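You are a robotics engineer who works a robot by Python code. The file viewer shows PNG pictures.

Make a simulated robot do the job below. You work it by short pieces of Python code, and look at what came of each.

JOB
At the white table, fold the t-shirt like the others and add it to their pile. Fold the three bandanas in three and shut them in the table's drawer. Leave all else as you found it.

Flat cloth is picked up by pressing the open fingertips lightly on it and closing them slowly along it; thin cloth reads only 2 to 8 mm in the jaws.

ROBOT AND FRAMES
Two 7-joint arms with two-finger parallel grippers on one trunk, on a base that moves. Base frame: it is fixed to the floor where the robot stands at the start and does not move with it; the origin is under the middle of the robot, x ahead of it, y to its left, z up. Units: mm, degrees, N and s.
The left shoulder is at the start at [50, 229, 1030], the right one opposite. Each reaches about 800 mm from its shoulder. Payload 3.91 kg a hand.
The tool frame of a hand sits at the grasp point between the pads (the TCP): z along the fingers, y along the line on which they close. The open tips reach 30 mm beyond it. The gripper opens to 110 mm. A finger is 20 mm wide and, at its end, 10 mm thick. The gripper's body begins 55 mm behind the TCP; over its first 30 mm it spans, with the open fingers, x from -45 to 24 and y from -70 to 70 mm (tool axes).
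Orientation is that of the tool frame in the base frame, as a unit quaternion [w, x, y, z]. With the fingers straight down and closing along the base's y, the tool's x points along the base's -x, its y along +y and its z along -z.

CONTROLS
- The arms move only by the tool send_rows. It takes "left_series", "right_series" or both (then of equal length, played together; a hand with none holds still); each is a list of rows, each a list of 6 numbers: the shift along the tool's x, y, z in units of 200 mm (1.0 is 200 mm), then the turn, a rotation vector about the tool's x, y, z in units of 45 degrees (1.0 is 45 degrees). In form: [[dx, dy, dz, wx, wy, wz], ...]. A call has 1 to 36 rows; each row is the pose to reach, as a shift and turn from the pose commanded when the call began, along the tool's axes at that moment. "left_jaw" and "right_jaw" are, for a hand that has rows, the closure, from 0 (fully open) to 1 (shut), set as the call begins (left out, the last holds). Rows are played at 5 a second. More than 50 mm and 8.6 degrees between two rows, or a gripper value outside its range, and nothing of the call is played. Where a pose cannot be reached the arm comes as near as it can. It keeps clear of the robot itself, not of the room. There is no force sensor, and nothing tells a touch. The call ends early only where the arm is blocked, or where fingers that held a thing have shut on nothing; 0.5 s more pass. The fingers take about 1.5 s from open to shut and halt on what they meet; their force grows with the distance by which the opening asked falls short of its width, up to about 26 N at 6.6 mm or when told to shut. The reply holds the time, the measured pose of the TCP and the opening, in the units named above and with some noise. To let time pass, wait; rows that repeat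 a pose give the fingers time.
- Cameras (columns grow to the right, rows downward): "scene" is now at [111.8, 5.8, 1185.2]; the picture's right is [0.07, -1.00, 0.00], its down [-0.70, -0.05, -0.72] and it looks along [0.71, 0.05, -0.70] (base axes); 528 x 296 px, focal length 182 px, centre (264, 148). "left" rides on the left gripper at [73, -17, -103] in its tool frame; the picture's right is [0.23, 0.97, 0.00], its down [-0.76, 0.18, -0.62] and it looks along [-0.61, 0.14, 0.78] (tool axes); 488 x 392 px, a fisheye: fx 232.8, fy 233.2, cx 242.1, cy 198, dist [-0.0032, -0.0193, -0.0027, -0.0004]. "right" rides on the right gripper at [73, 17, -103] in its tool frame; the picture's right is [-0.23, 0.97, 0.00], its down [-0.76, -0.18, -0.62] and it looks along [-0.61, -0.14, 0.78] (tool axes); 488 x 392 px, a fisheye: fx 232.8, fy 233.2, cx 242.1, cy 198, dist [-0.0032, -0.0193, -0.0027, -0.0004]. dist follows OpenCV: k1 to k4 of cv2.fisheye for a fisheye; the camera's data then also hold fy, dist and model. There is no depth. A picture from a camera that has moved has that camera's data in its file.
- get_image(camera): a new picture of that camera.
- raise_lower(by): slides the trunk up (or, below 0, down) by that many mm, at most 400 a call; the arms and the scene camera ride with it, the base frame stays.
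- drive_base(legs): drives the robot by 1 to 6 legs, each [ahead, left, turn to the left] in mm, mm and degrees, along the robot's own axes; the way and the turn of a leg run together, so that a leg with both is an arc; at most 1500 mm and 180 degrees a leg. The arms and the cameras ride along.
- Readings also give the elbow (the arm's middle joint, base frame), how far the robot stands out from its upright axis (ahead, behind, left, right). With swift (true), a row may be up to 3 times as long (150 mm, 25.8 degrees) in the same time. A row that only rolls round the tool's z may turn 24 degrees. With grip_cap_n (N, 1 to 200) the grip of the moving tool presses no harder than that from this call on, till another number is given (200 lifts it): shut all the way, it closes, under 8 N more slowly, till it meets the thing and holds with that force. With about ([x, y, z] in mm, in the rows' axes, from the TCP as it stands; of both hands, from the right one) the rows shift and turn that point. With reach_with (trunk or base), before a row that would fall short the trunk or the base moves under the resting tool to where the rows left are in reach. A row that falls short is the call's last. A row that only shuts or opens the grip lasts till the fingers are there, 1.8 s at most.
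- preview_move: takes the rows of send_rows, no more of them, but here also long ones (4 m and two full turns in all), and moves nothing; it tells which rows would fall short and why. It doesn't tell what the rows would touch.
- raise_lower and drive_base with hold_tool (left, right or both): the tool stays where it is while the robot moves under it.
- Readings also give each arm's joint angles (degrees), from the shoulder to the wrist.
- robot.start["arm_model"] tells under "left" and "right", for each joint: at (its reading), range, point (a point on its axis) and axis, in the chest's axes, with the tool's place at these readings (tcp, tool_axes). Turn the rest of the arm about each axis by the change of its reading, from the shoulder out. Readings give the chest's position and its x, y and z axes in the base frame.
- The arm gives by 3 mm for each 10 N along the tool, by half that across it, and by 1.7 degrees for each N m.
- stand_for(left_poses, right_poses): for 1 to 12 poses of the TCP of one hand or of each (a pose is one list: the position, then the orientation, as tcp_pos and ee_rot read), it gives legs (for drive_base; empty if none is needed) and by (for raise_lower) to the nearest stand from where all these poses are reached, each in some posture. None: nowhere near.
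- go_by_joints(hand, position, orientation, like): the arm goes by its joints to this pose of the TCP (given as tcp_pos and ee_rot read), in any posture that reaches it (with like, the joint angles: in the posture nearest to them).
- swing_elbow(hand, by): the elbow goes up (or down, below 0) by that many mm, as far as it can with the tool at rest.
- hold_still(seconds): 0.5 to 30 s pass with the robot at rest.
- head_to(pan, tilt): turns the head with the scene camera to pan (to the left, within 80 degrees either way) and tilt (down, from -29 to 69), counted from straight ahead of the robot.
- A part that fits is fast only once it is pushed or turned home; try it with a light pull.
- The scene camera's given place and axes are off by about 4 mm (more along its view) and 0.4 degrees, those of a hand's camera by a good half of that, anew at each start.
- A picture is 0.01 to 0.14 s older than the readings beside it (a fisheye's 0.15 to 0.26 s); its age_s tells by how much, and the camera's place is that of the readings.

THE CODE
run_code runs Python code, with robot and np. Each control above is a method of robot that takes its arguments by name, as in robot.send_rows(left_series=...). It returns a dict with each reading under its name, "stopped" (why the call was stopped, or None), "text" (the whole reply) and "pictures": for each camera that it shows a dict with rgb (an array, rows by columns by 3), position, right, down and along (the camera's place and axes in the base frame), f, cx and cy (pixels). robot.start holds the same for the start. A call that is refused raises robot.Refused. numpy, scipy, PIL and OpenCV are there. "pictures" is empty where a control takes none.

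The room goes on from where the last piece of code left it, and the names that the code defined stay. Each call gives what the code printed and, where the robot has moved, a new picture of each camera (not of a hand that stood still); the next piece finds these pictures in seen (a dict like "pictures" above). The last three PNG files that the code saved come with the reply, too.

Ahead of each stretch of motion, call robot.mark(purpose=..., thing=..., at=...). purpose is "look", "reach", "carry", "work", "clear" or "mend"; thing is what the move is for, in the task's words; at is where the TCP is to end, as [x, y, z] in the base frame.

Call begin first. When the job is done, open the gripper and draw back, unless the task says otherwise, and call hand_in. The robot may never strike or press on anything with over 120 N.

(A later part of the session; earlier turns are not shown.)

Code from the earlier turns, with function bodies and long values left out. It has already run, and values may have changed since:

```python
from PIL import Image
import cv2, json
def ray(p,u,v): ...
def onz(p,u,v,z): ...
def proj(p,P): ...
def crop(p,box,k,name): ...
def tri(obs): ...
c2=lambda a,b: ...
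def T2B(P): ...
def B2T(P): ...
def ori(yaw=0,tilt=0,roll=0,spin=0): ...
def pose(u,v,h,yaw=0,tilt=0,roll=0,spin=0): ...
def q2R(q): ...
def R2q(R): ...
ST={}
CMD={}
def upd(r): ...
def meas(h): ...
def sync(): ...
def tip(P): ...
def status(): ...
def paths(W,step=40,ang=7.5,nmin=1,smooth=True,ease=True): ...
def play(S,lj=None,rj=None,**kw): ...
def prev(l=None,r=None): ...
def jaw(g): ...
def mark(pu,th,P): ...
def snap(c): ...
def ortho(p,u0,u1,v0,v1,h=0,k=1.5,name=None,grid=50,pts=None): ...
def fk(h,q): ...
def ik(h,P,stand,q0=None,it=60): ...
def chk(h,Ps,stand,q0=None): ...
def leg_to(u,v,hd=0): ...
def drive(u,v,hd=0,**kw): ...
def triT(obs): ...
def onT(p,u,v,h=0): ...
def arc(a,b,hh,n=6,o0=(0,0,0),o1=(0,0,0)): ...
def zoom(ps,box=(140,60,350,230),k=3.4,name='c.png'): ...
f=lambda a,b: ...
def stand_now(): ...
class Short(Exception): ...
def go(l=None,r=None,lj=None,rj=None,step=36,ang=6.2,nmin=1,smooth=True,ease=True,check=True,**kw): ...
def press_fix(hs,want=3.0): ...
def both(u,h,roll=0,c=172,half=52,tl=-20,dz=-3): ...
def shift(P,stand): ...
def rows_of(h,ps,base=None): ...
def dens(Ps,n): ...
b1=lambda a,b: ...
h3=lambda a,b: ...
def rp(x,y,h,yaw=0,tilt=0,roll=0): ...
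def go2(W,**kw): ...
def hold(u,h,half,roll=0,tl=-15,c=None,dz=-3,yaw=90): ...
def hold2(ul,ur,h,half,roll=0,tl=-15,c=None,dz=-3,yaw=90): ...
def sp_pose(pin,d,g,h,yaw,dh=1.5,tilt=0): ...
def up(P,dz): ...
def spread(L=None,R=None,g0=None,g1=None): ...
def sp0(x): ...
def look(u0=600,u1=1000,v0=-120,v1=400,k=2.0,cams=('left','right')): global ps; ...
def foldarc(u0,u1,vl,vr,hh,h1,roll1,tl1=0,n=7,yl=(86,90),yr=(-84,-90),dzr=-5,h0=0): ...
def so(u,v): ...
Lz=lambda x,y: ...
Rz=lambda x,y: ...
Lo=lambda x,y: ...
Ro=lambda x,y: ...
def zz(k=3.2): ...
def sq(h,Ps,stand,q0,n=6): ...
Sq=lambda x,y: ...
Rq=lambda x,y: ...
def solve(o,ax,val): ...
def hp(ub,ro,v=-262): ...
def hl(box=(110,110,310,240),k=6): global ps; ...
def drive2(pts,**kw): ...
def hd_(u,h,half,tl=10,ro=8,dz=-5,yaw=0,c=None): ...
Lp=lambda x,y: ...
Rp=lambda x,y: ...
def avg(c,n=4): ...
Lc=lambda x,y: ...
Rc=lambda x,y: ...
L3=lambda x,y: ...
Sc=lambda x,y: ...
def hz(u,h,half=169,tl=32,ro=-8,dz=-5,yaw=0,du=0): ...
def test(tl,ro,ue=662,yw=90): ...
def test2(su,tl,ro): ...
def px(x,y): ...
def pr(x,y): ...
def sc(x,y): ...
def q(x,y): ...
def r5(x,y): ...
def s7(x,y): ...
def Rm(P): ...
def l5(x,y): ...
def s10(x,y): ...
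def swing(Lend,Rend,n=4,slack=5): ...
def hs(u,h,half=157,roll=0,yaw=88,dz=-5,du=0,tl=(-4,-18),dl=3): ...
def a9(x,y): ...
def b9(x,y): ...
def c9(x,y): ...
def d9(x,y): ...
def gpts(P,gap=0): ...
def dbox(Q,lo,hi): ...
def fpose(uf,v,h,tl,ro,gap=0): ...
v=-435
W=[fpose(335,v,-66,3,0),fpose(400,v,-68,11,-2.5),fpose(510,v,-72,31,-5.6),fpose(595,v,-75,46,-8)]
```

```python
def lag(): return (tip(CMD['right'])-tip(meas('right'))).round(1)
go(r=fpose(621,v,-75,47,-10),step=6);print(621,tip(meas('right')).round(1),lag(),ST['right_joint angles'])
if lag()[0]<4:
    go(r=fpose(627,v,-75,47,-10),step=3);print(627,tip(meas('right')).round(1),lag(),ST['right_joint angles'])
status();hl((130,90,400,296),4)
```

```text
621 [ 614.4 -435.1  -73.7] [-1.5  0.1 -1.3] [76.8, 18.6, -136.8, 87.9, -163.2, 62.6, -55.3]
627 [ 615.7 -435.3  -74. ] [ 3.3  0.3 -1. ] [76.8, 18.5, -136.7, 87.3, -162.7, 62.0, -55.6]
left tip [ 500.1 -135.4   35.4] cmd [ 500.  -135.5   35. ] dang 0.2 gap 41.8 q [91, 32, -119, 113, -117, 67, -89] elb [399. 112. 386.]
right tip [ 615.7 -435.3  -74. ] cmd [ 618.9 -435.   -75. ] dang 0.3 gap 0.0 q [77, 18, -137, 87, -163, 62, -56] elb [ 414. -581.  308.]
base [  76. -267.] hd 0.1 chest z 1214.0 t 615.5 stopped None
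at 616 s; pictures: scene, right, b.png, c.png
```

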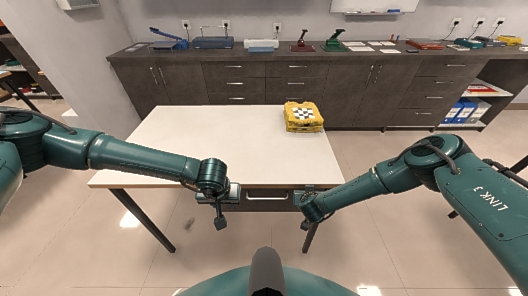

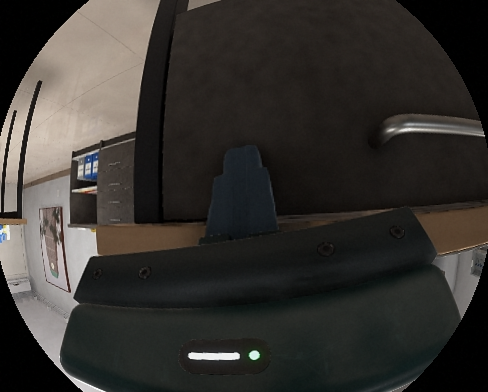

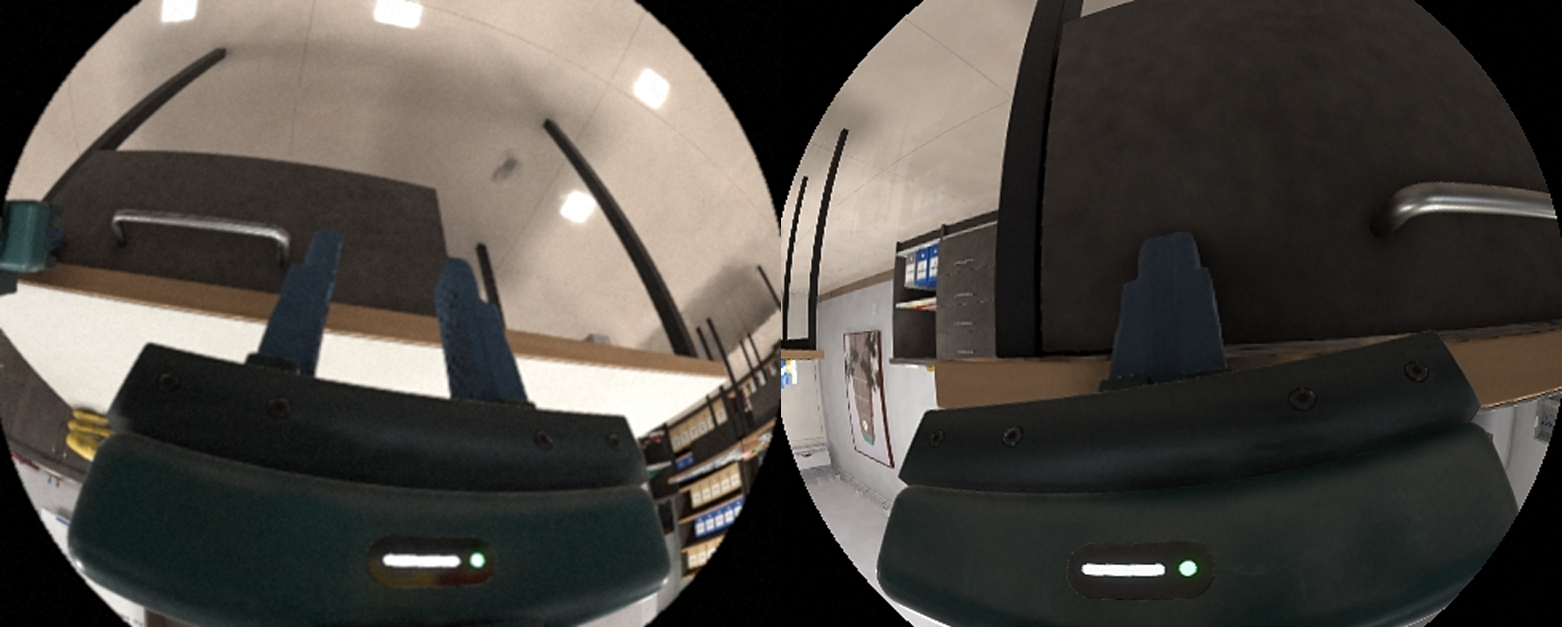

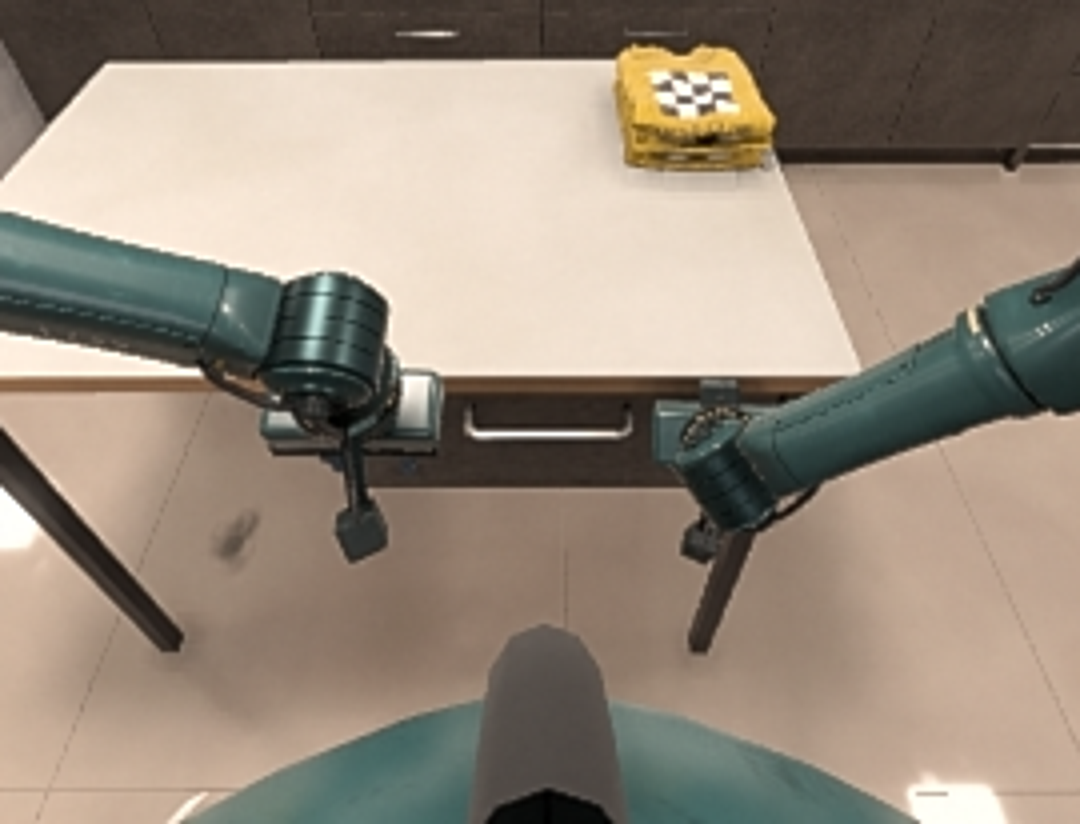

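```python
pS=avg('scene',6);pL=avg('left',6);pR=avg('right',6);p0=robot.start['pictures']['scene']
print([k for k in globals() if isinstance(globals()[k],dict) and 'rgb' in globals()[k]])
ims=[ortho(p,540,680,-420,-120,-70,2.5,None,20) for p in(p0,pS,pL)]
Image.fromarray(np.vstack(ims)).save('a.png')
Image.fromarray(np.hstack([cv2.resize(p0['rgb'][150:230,270:450],None,fx=5,fy=5,interpolation=cv2.INTER_CUBIC)])).save('b.png')
g=(255*(pR['rgb']/255.)**.5).astype(np.uint8);Image.fromarray(cv2.resize(g,None,fx=2.5,fy=2.5,interpolation=cv2.INTER_CUBIC)).save('c.png')
```

```text
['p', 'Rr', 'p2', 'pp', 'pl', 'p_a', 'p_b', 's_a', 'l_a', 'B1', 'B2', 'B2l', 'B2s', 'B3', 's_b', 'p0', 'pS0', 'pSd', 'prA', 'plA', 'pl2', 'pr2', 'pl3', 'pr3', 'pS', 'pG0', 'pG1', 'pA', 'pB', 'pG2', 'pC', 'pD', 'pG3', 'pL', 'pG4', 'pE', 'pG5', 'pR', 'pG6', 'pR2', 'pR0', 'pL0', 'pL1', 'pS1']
at 616 s; pictures: a.png, b.png, c.png
```

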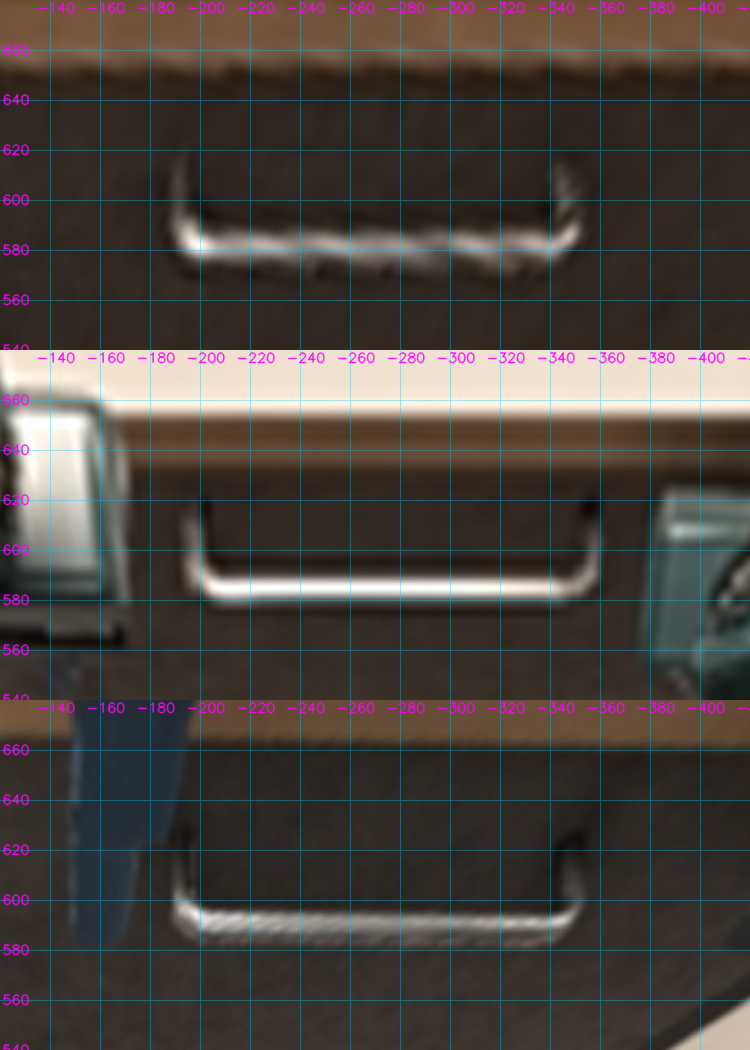

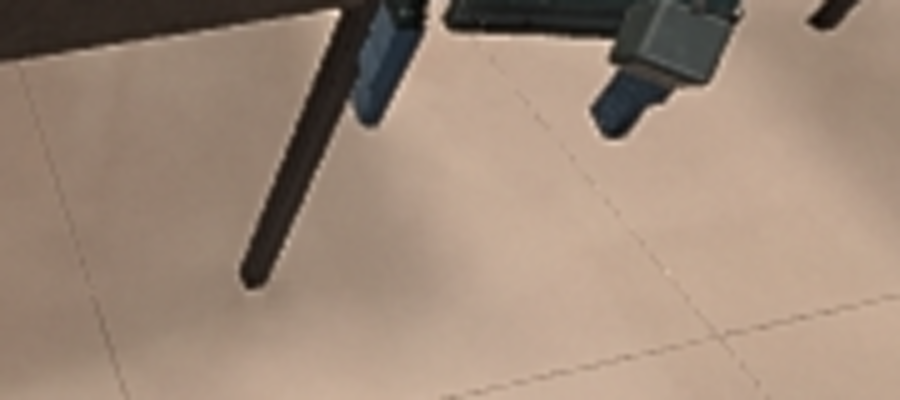

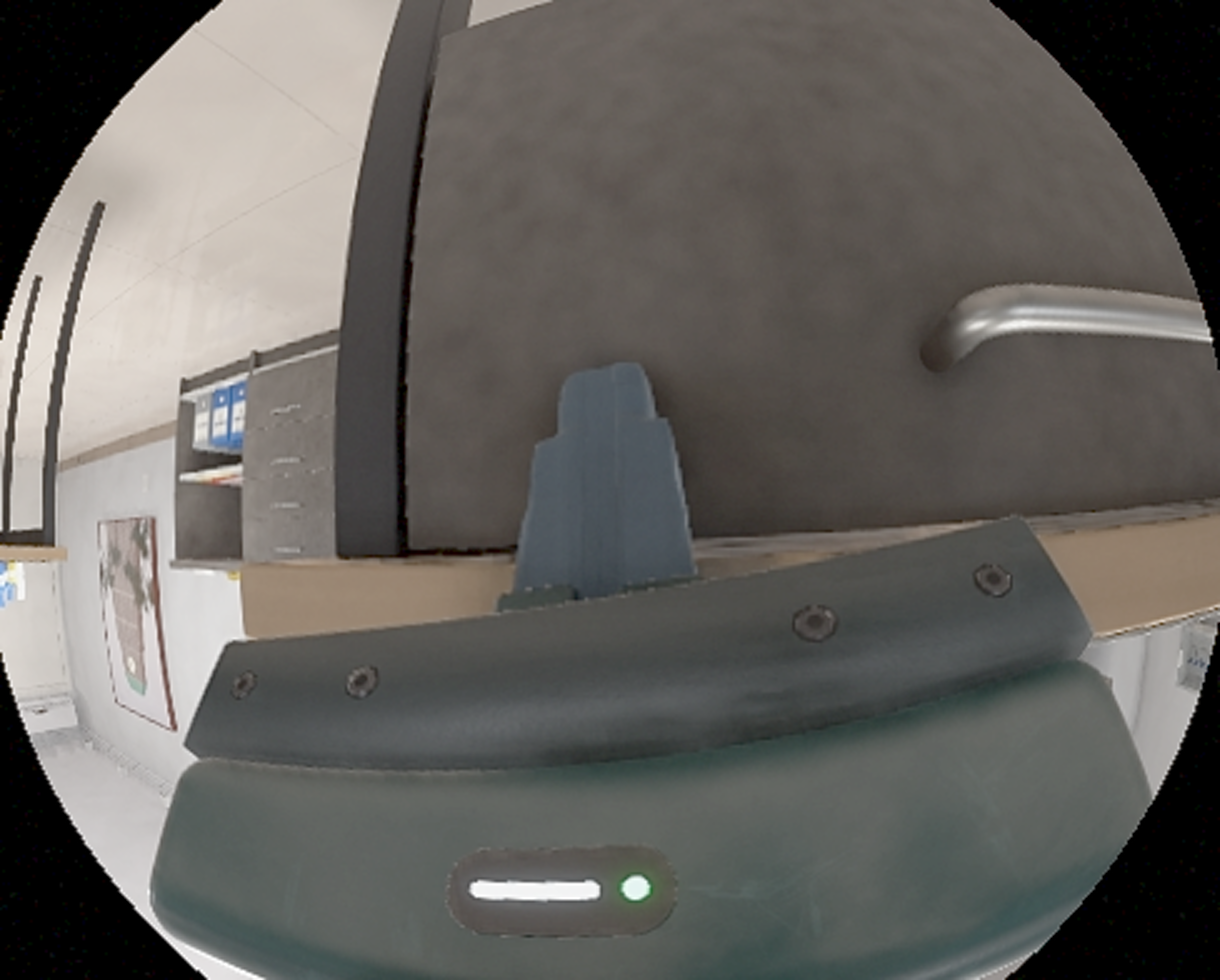

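```python
Wr=[pose(550,-435,-62,0,38,-7),pose(440,-430,40,0,10,0)]
Wl=[pose(480,-128,38,0,13,0),pose(440,-110,45,0,10,0)]
mark('clear','the drawer',Wr[-1])
go(l=Wl,r=Wr,lj=0,rj=0,step=24);status()
pS=avg('scene',6);pL=avg('left',4);pR=avg('right',4)
Image.fromarray(np.vstack([ortho(p,540,680,-420,-120,-70,2.5,None,20) for p in(p0,pS,pR)])).save('a.png')
crop(pS,(80,85,360,240),4.5,'c.png')
Image.fromarray(np.hstack([cv2.resize(p['rgb'],None,fx=1.6,fy=1.6,interpolation=cv2.INTER_CUBIC)[::-1,::-1] for p in(pL,pR)])).save('b.png')
```

```text
left tip [ 440.7 -109.5   45.2] cmd [ 440. -110.   45.] dang 0.2 gap 110.0 q [93, 42, -121, 126, -118, 65, -89] elb [368. 159. 391.]
right tip [ 440.6 -429.6   40.8] cmd [ 440. -430.   40.] dang 0.4 gap 110.0 q [94, 43, -123, 126, -118, 64, -89] elb [ 365. -695.  395.]
base [  77. -267.] hd 0.1 chest z 1214.4 t 617.8 stopped None
Traceback (most recent call last):
  File "code270", line 7, in <module>
    crop(pS,(80,85,360,240),4.5,'c.png')
    ~~~~^^^^^^^^^^^^^^^^^^^^^^^^^^^^^^^^
  File "code3", line 3, in crop
    im=Image.fromarray(p['rgb']).crop(box); im=im.resize((im.width*k,im.height*k),Image.BICUBIC); im.save(name)
                                               ~~~~~~~~~^^^^^^^^^^^^^^^^^^^^^^^^^^^^^^^^^^^^^^^^
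TypeError: 'float' object cannot be interpreted as an integer
at 618 s; pictures: scene, right, left, a.png
```

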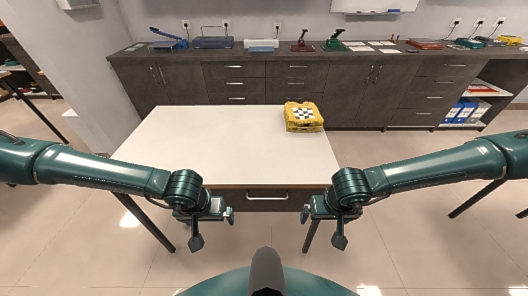

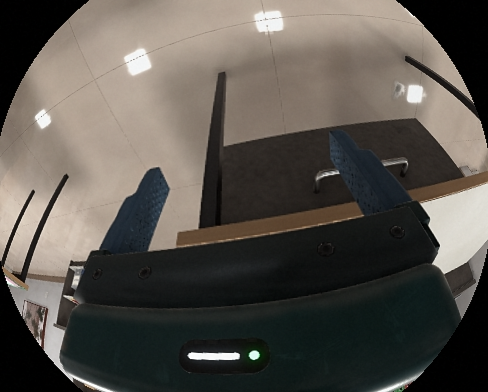

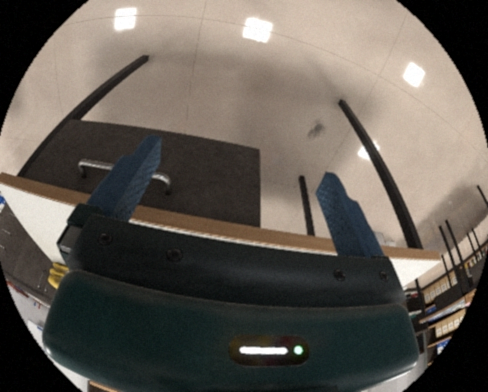

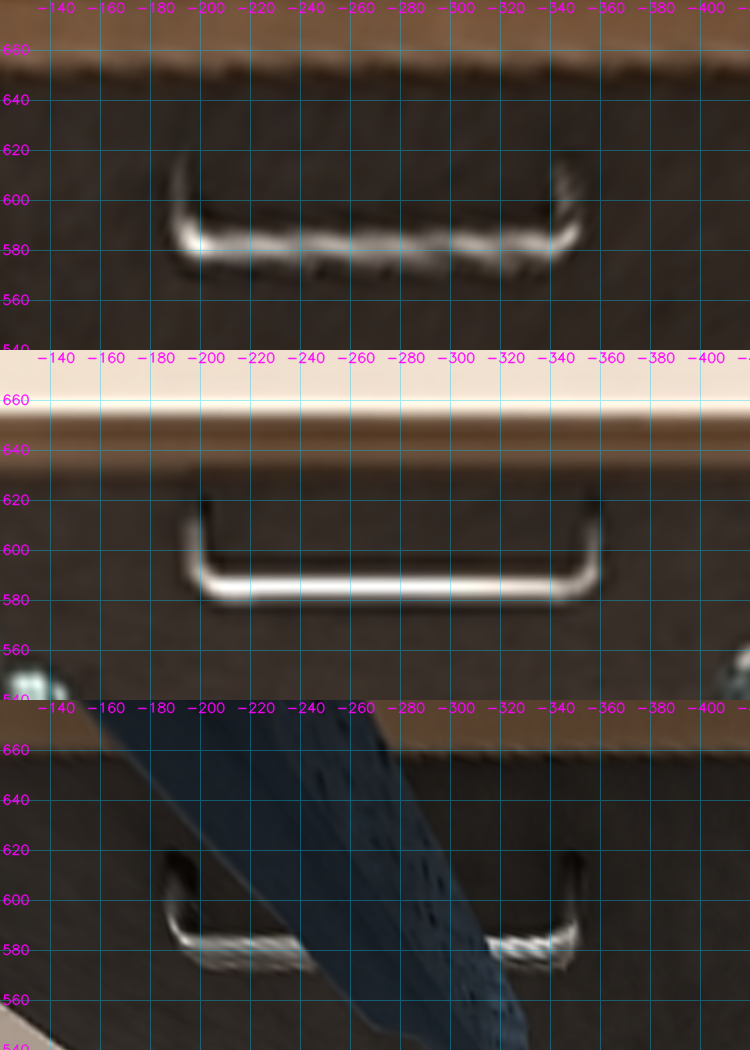

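```python
crop(pS,(80,85,360,260),4,'c.png');crop(pS,(270,90,340,145),12,'b.png')
Image.fromarray(cv2.resize(p0['rgb'],None,fx=2.5,fy=2.5,interpolation=cv2.INTER_CUBIC)).save('a.png')
```

```text
at 618 s; pictures: c.png, b.png, a.png
```

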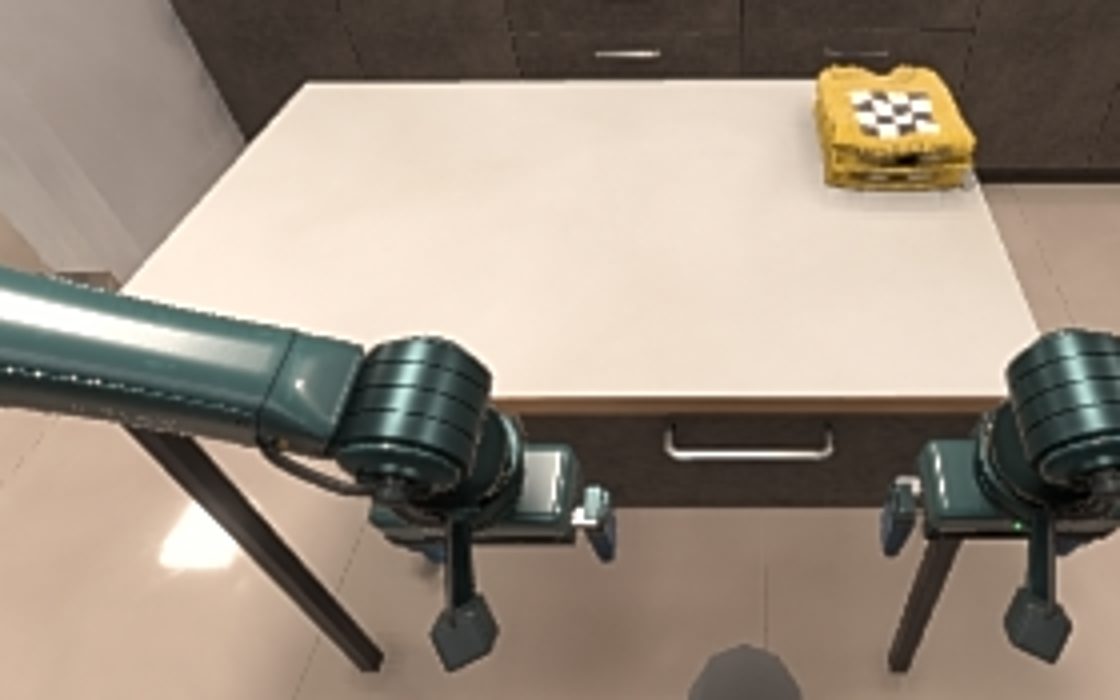

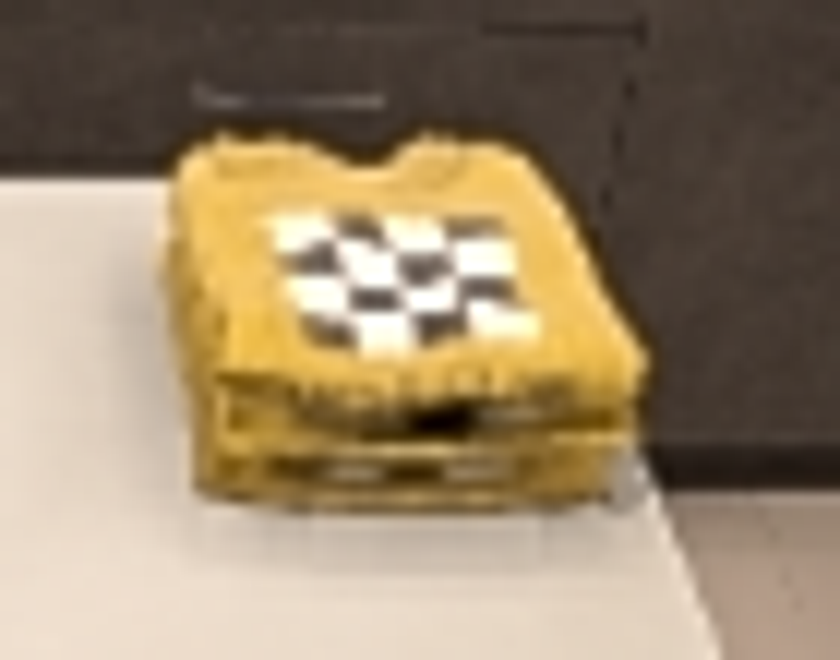

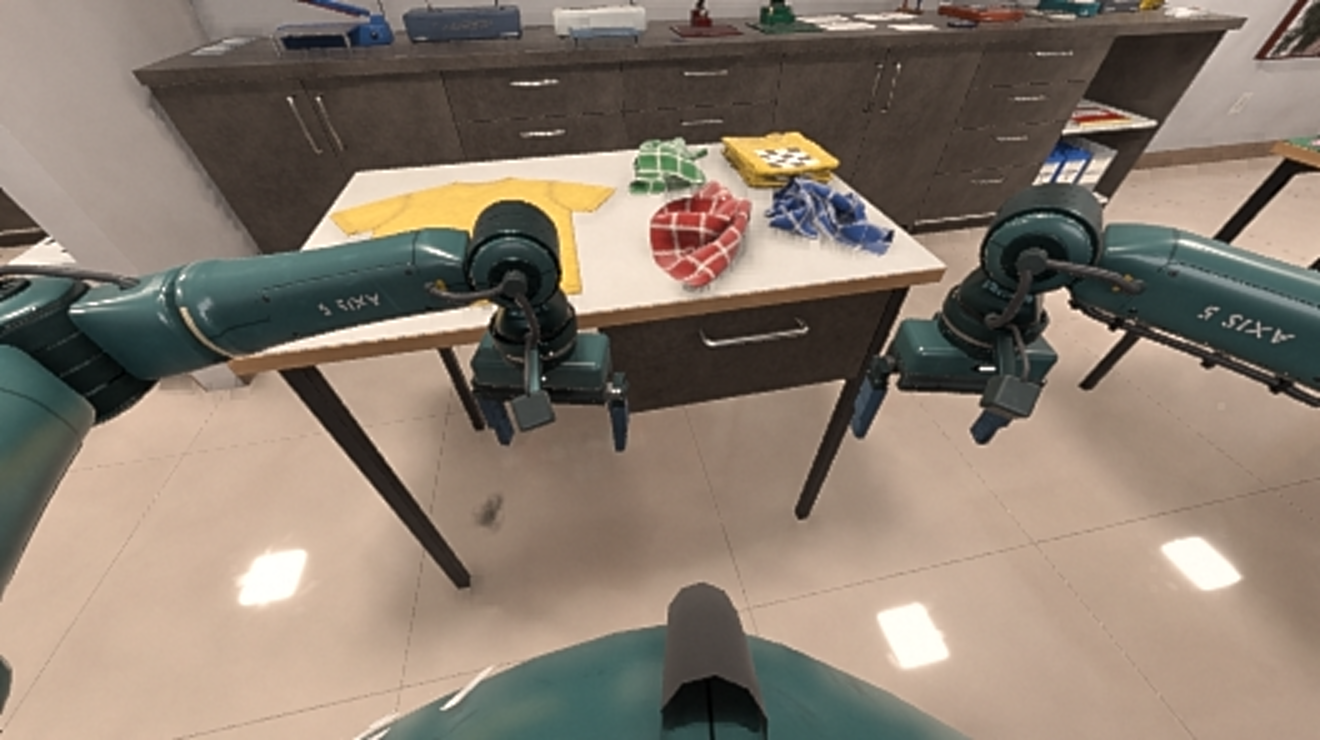

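Request:
hand_in()

```text
Handed in.
```

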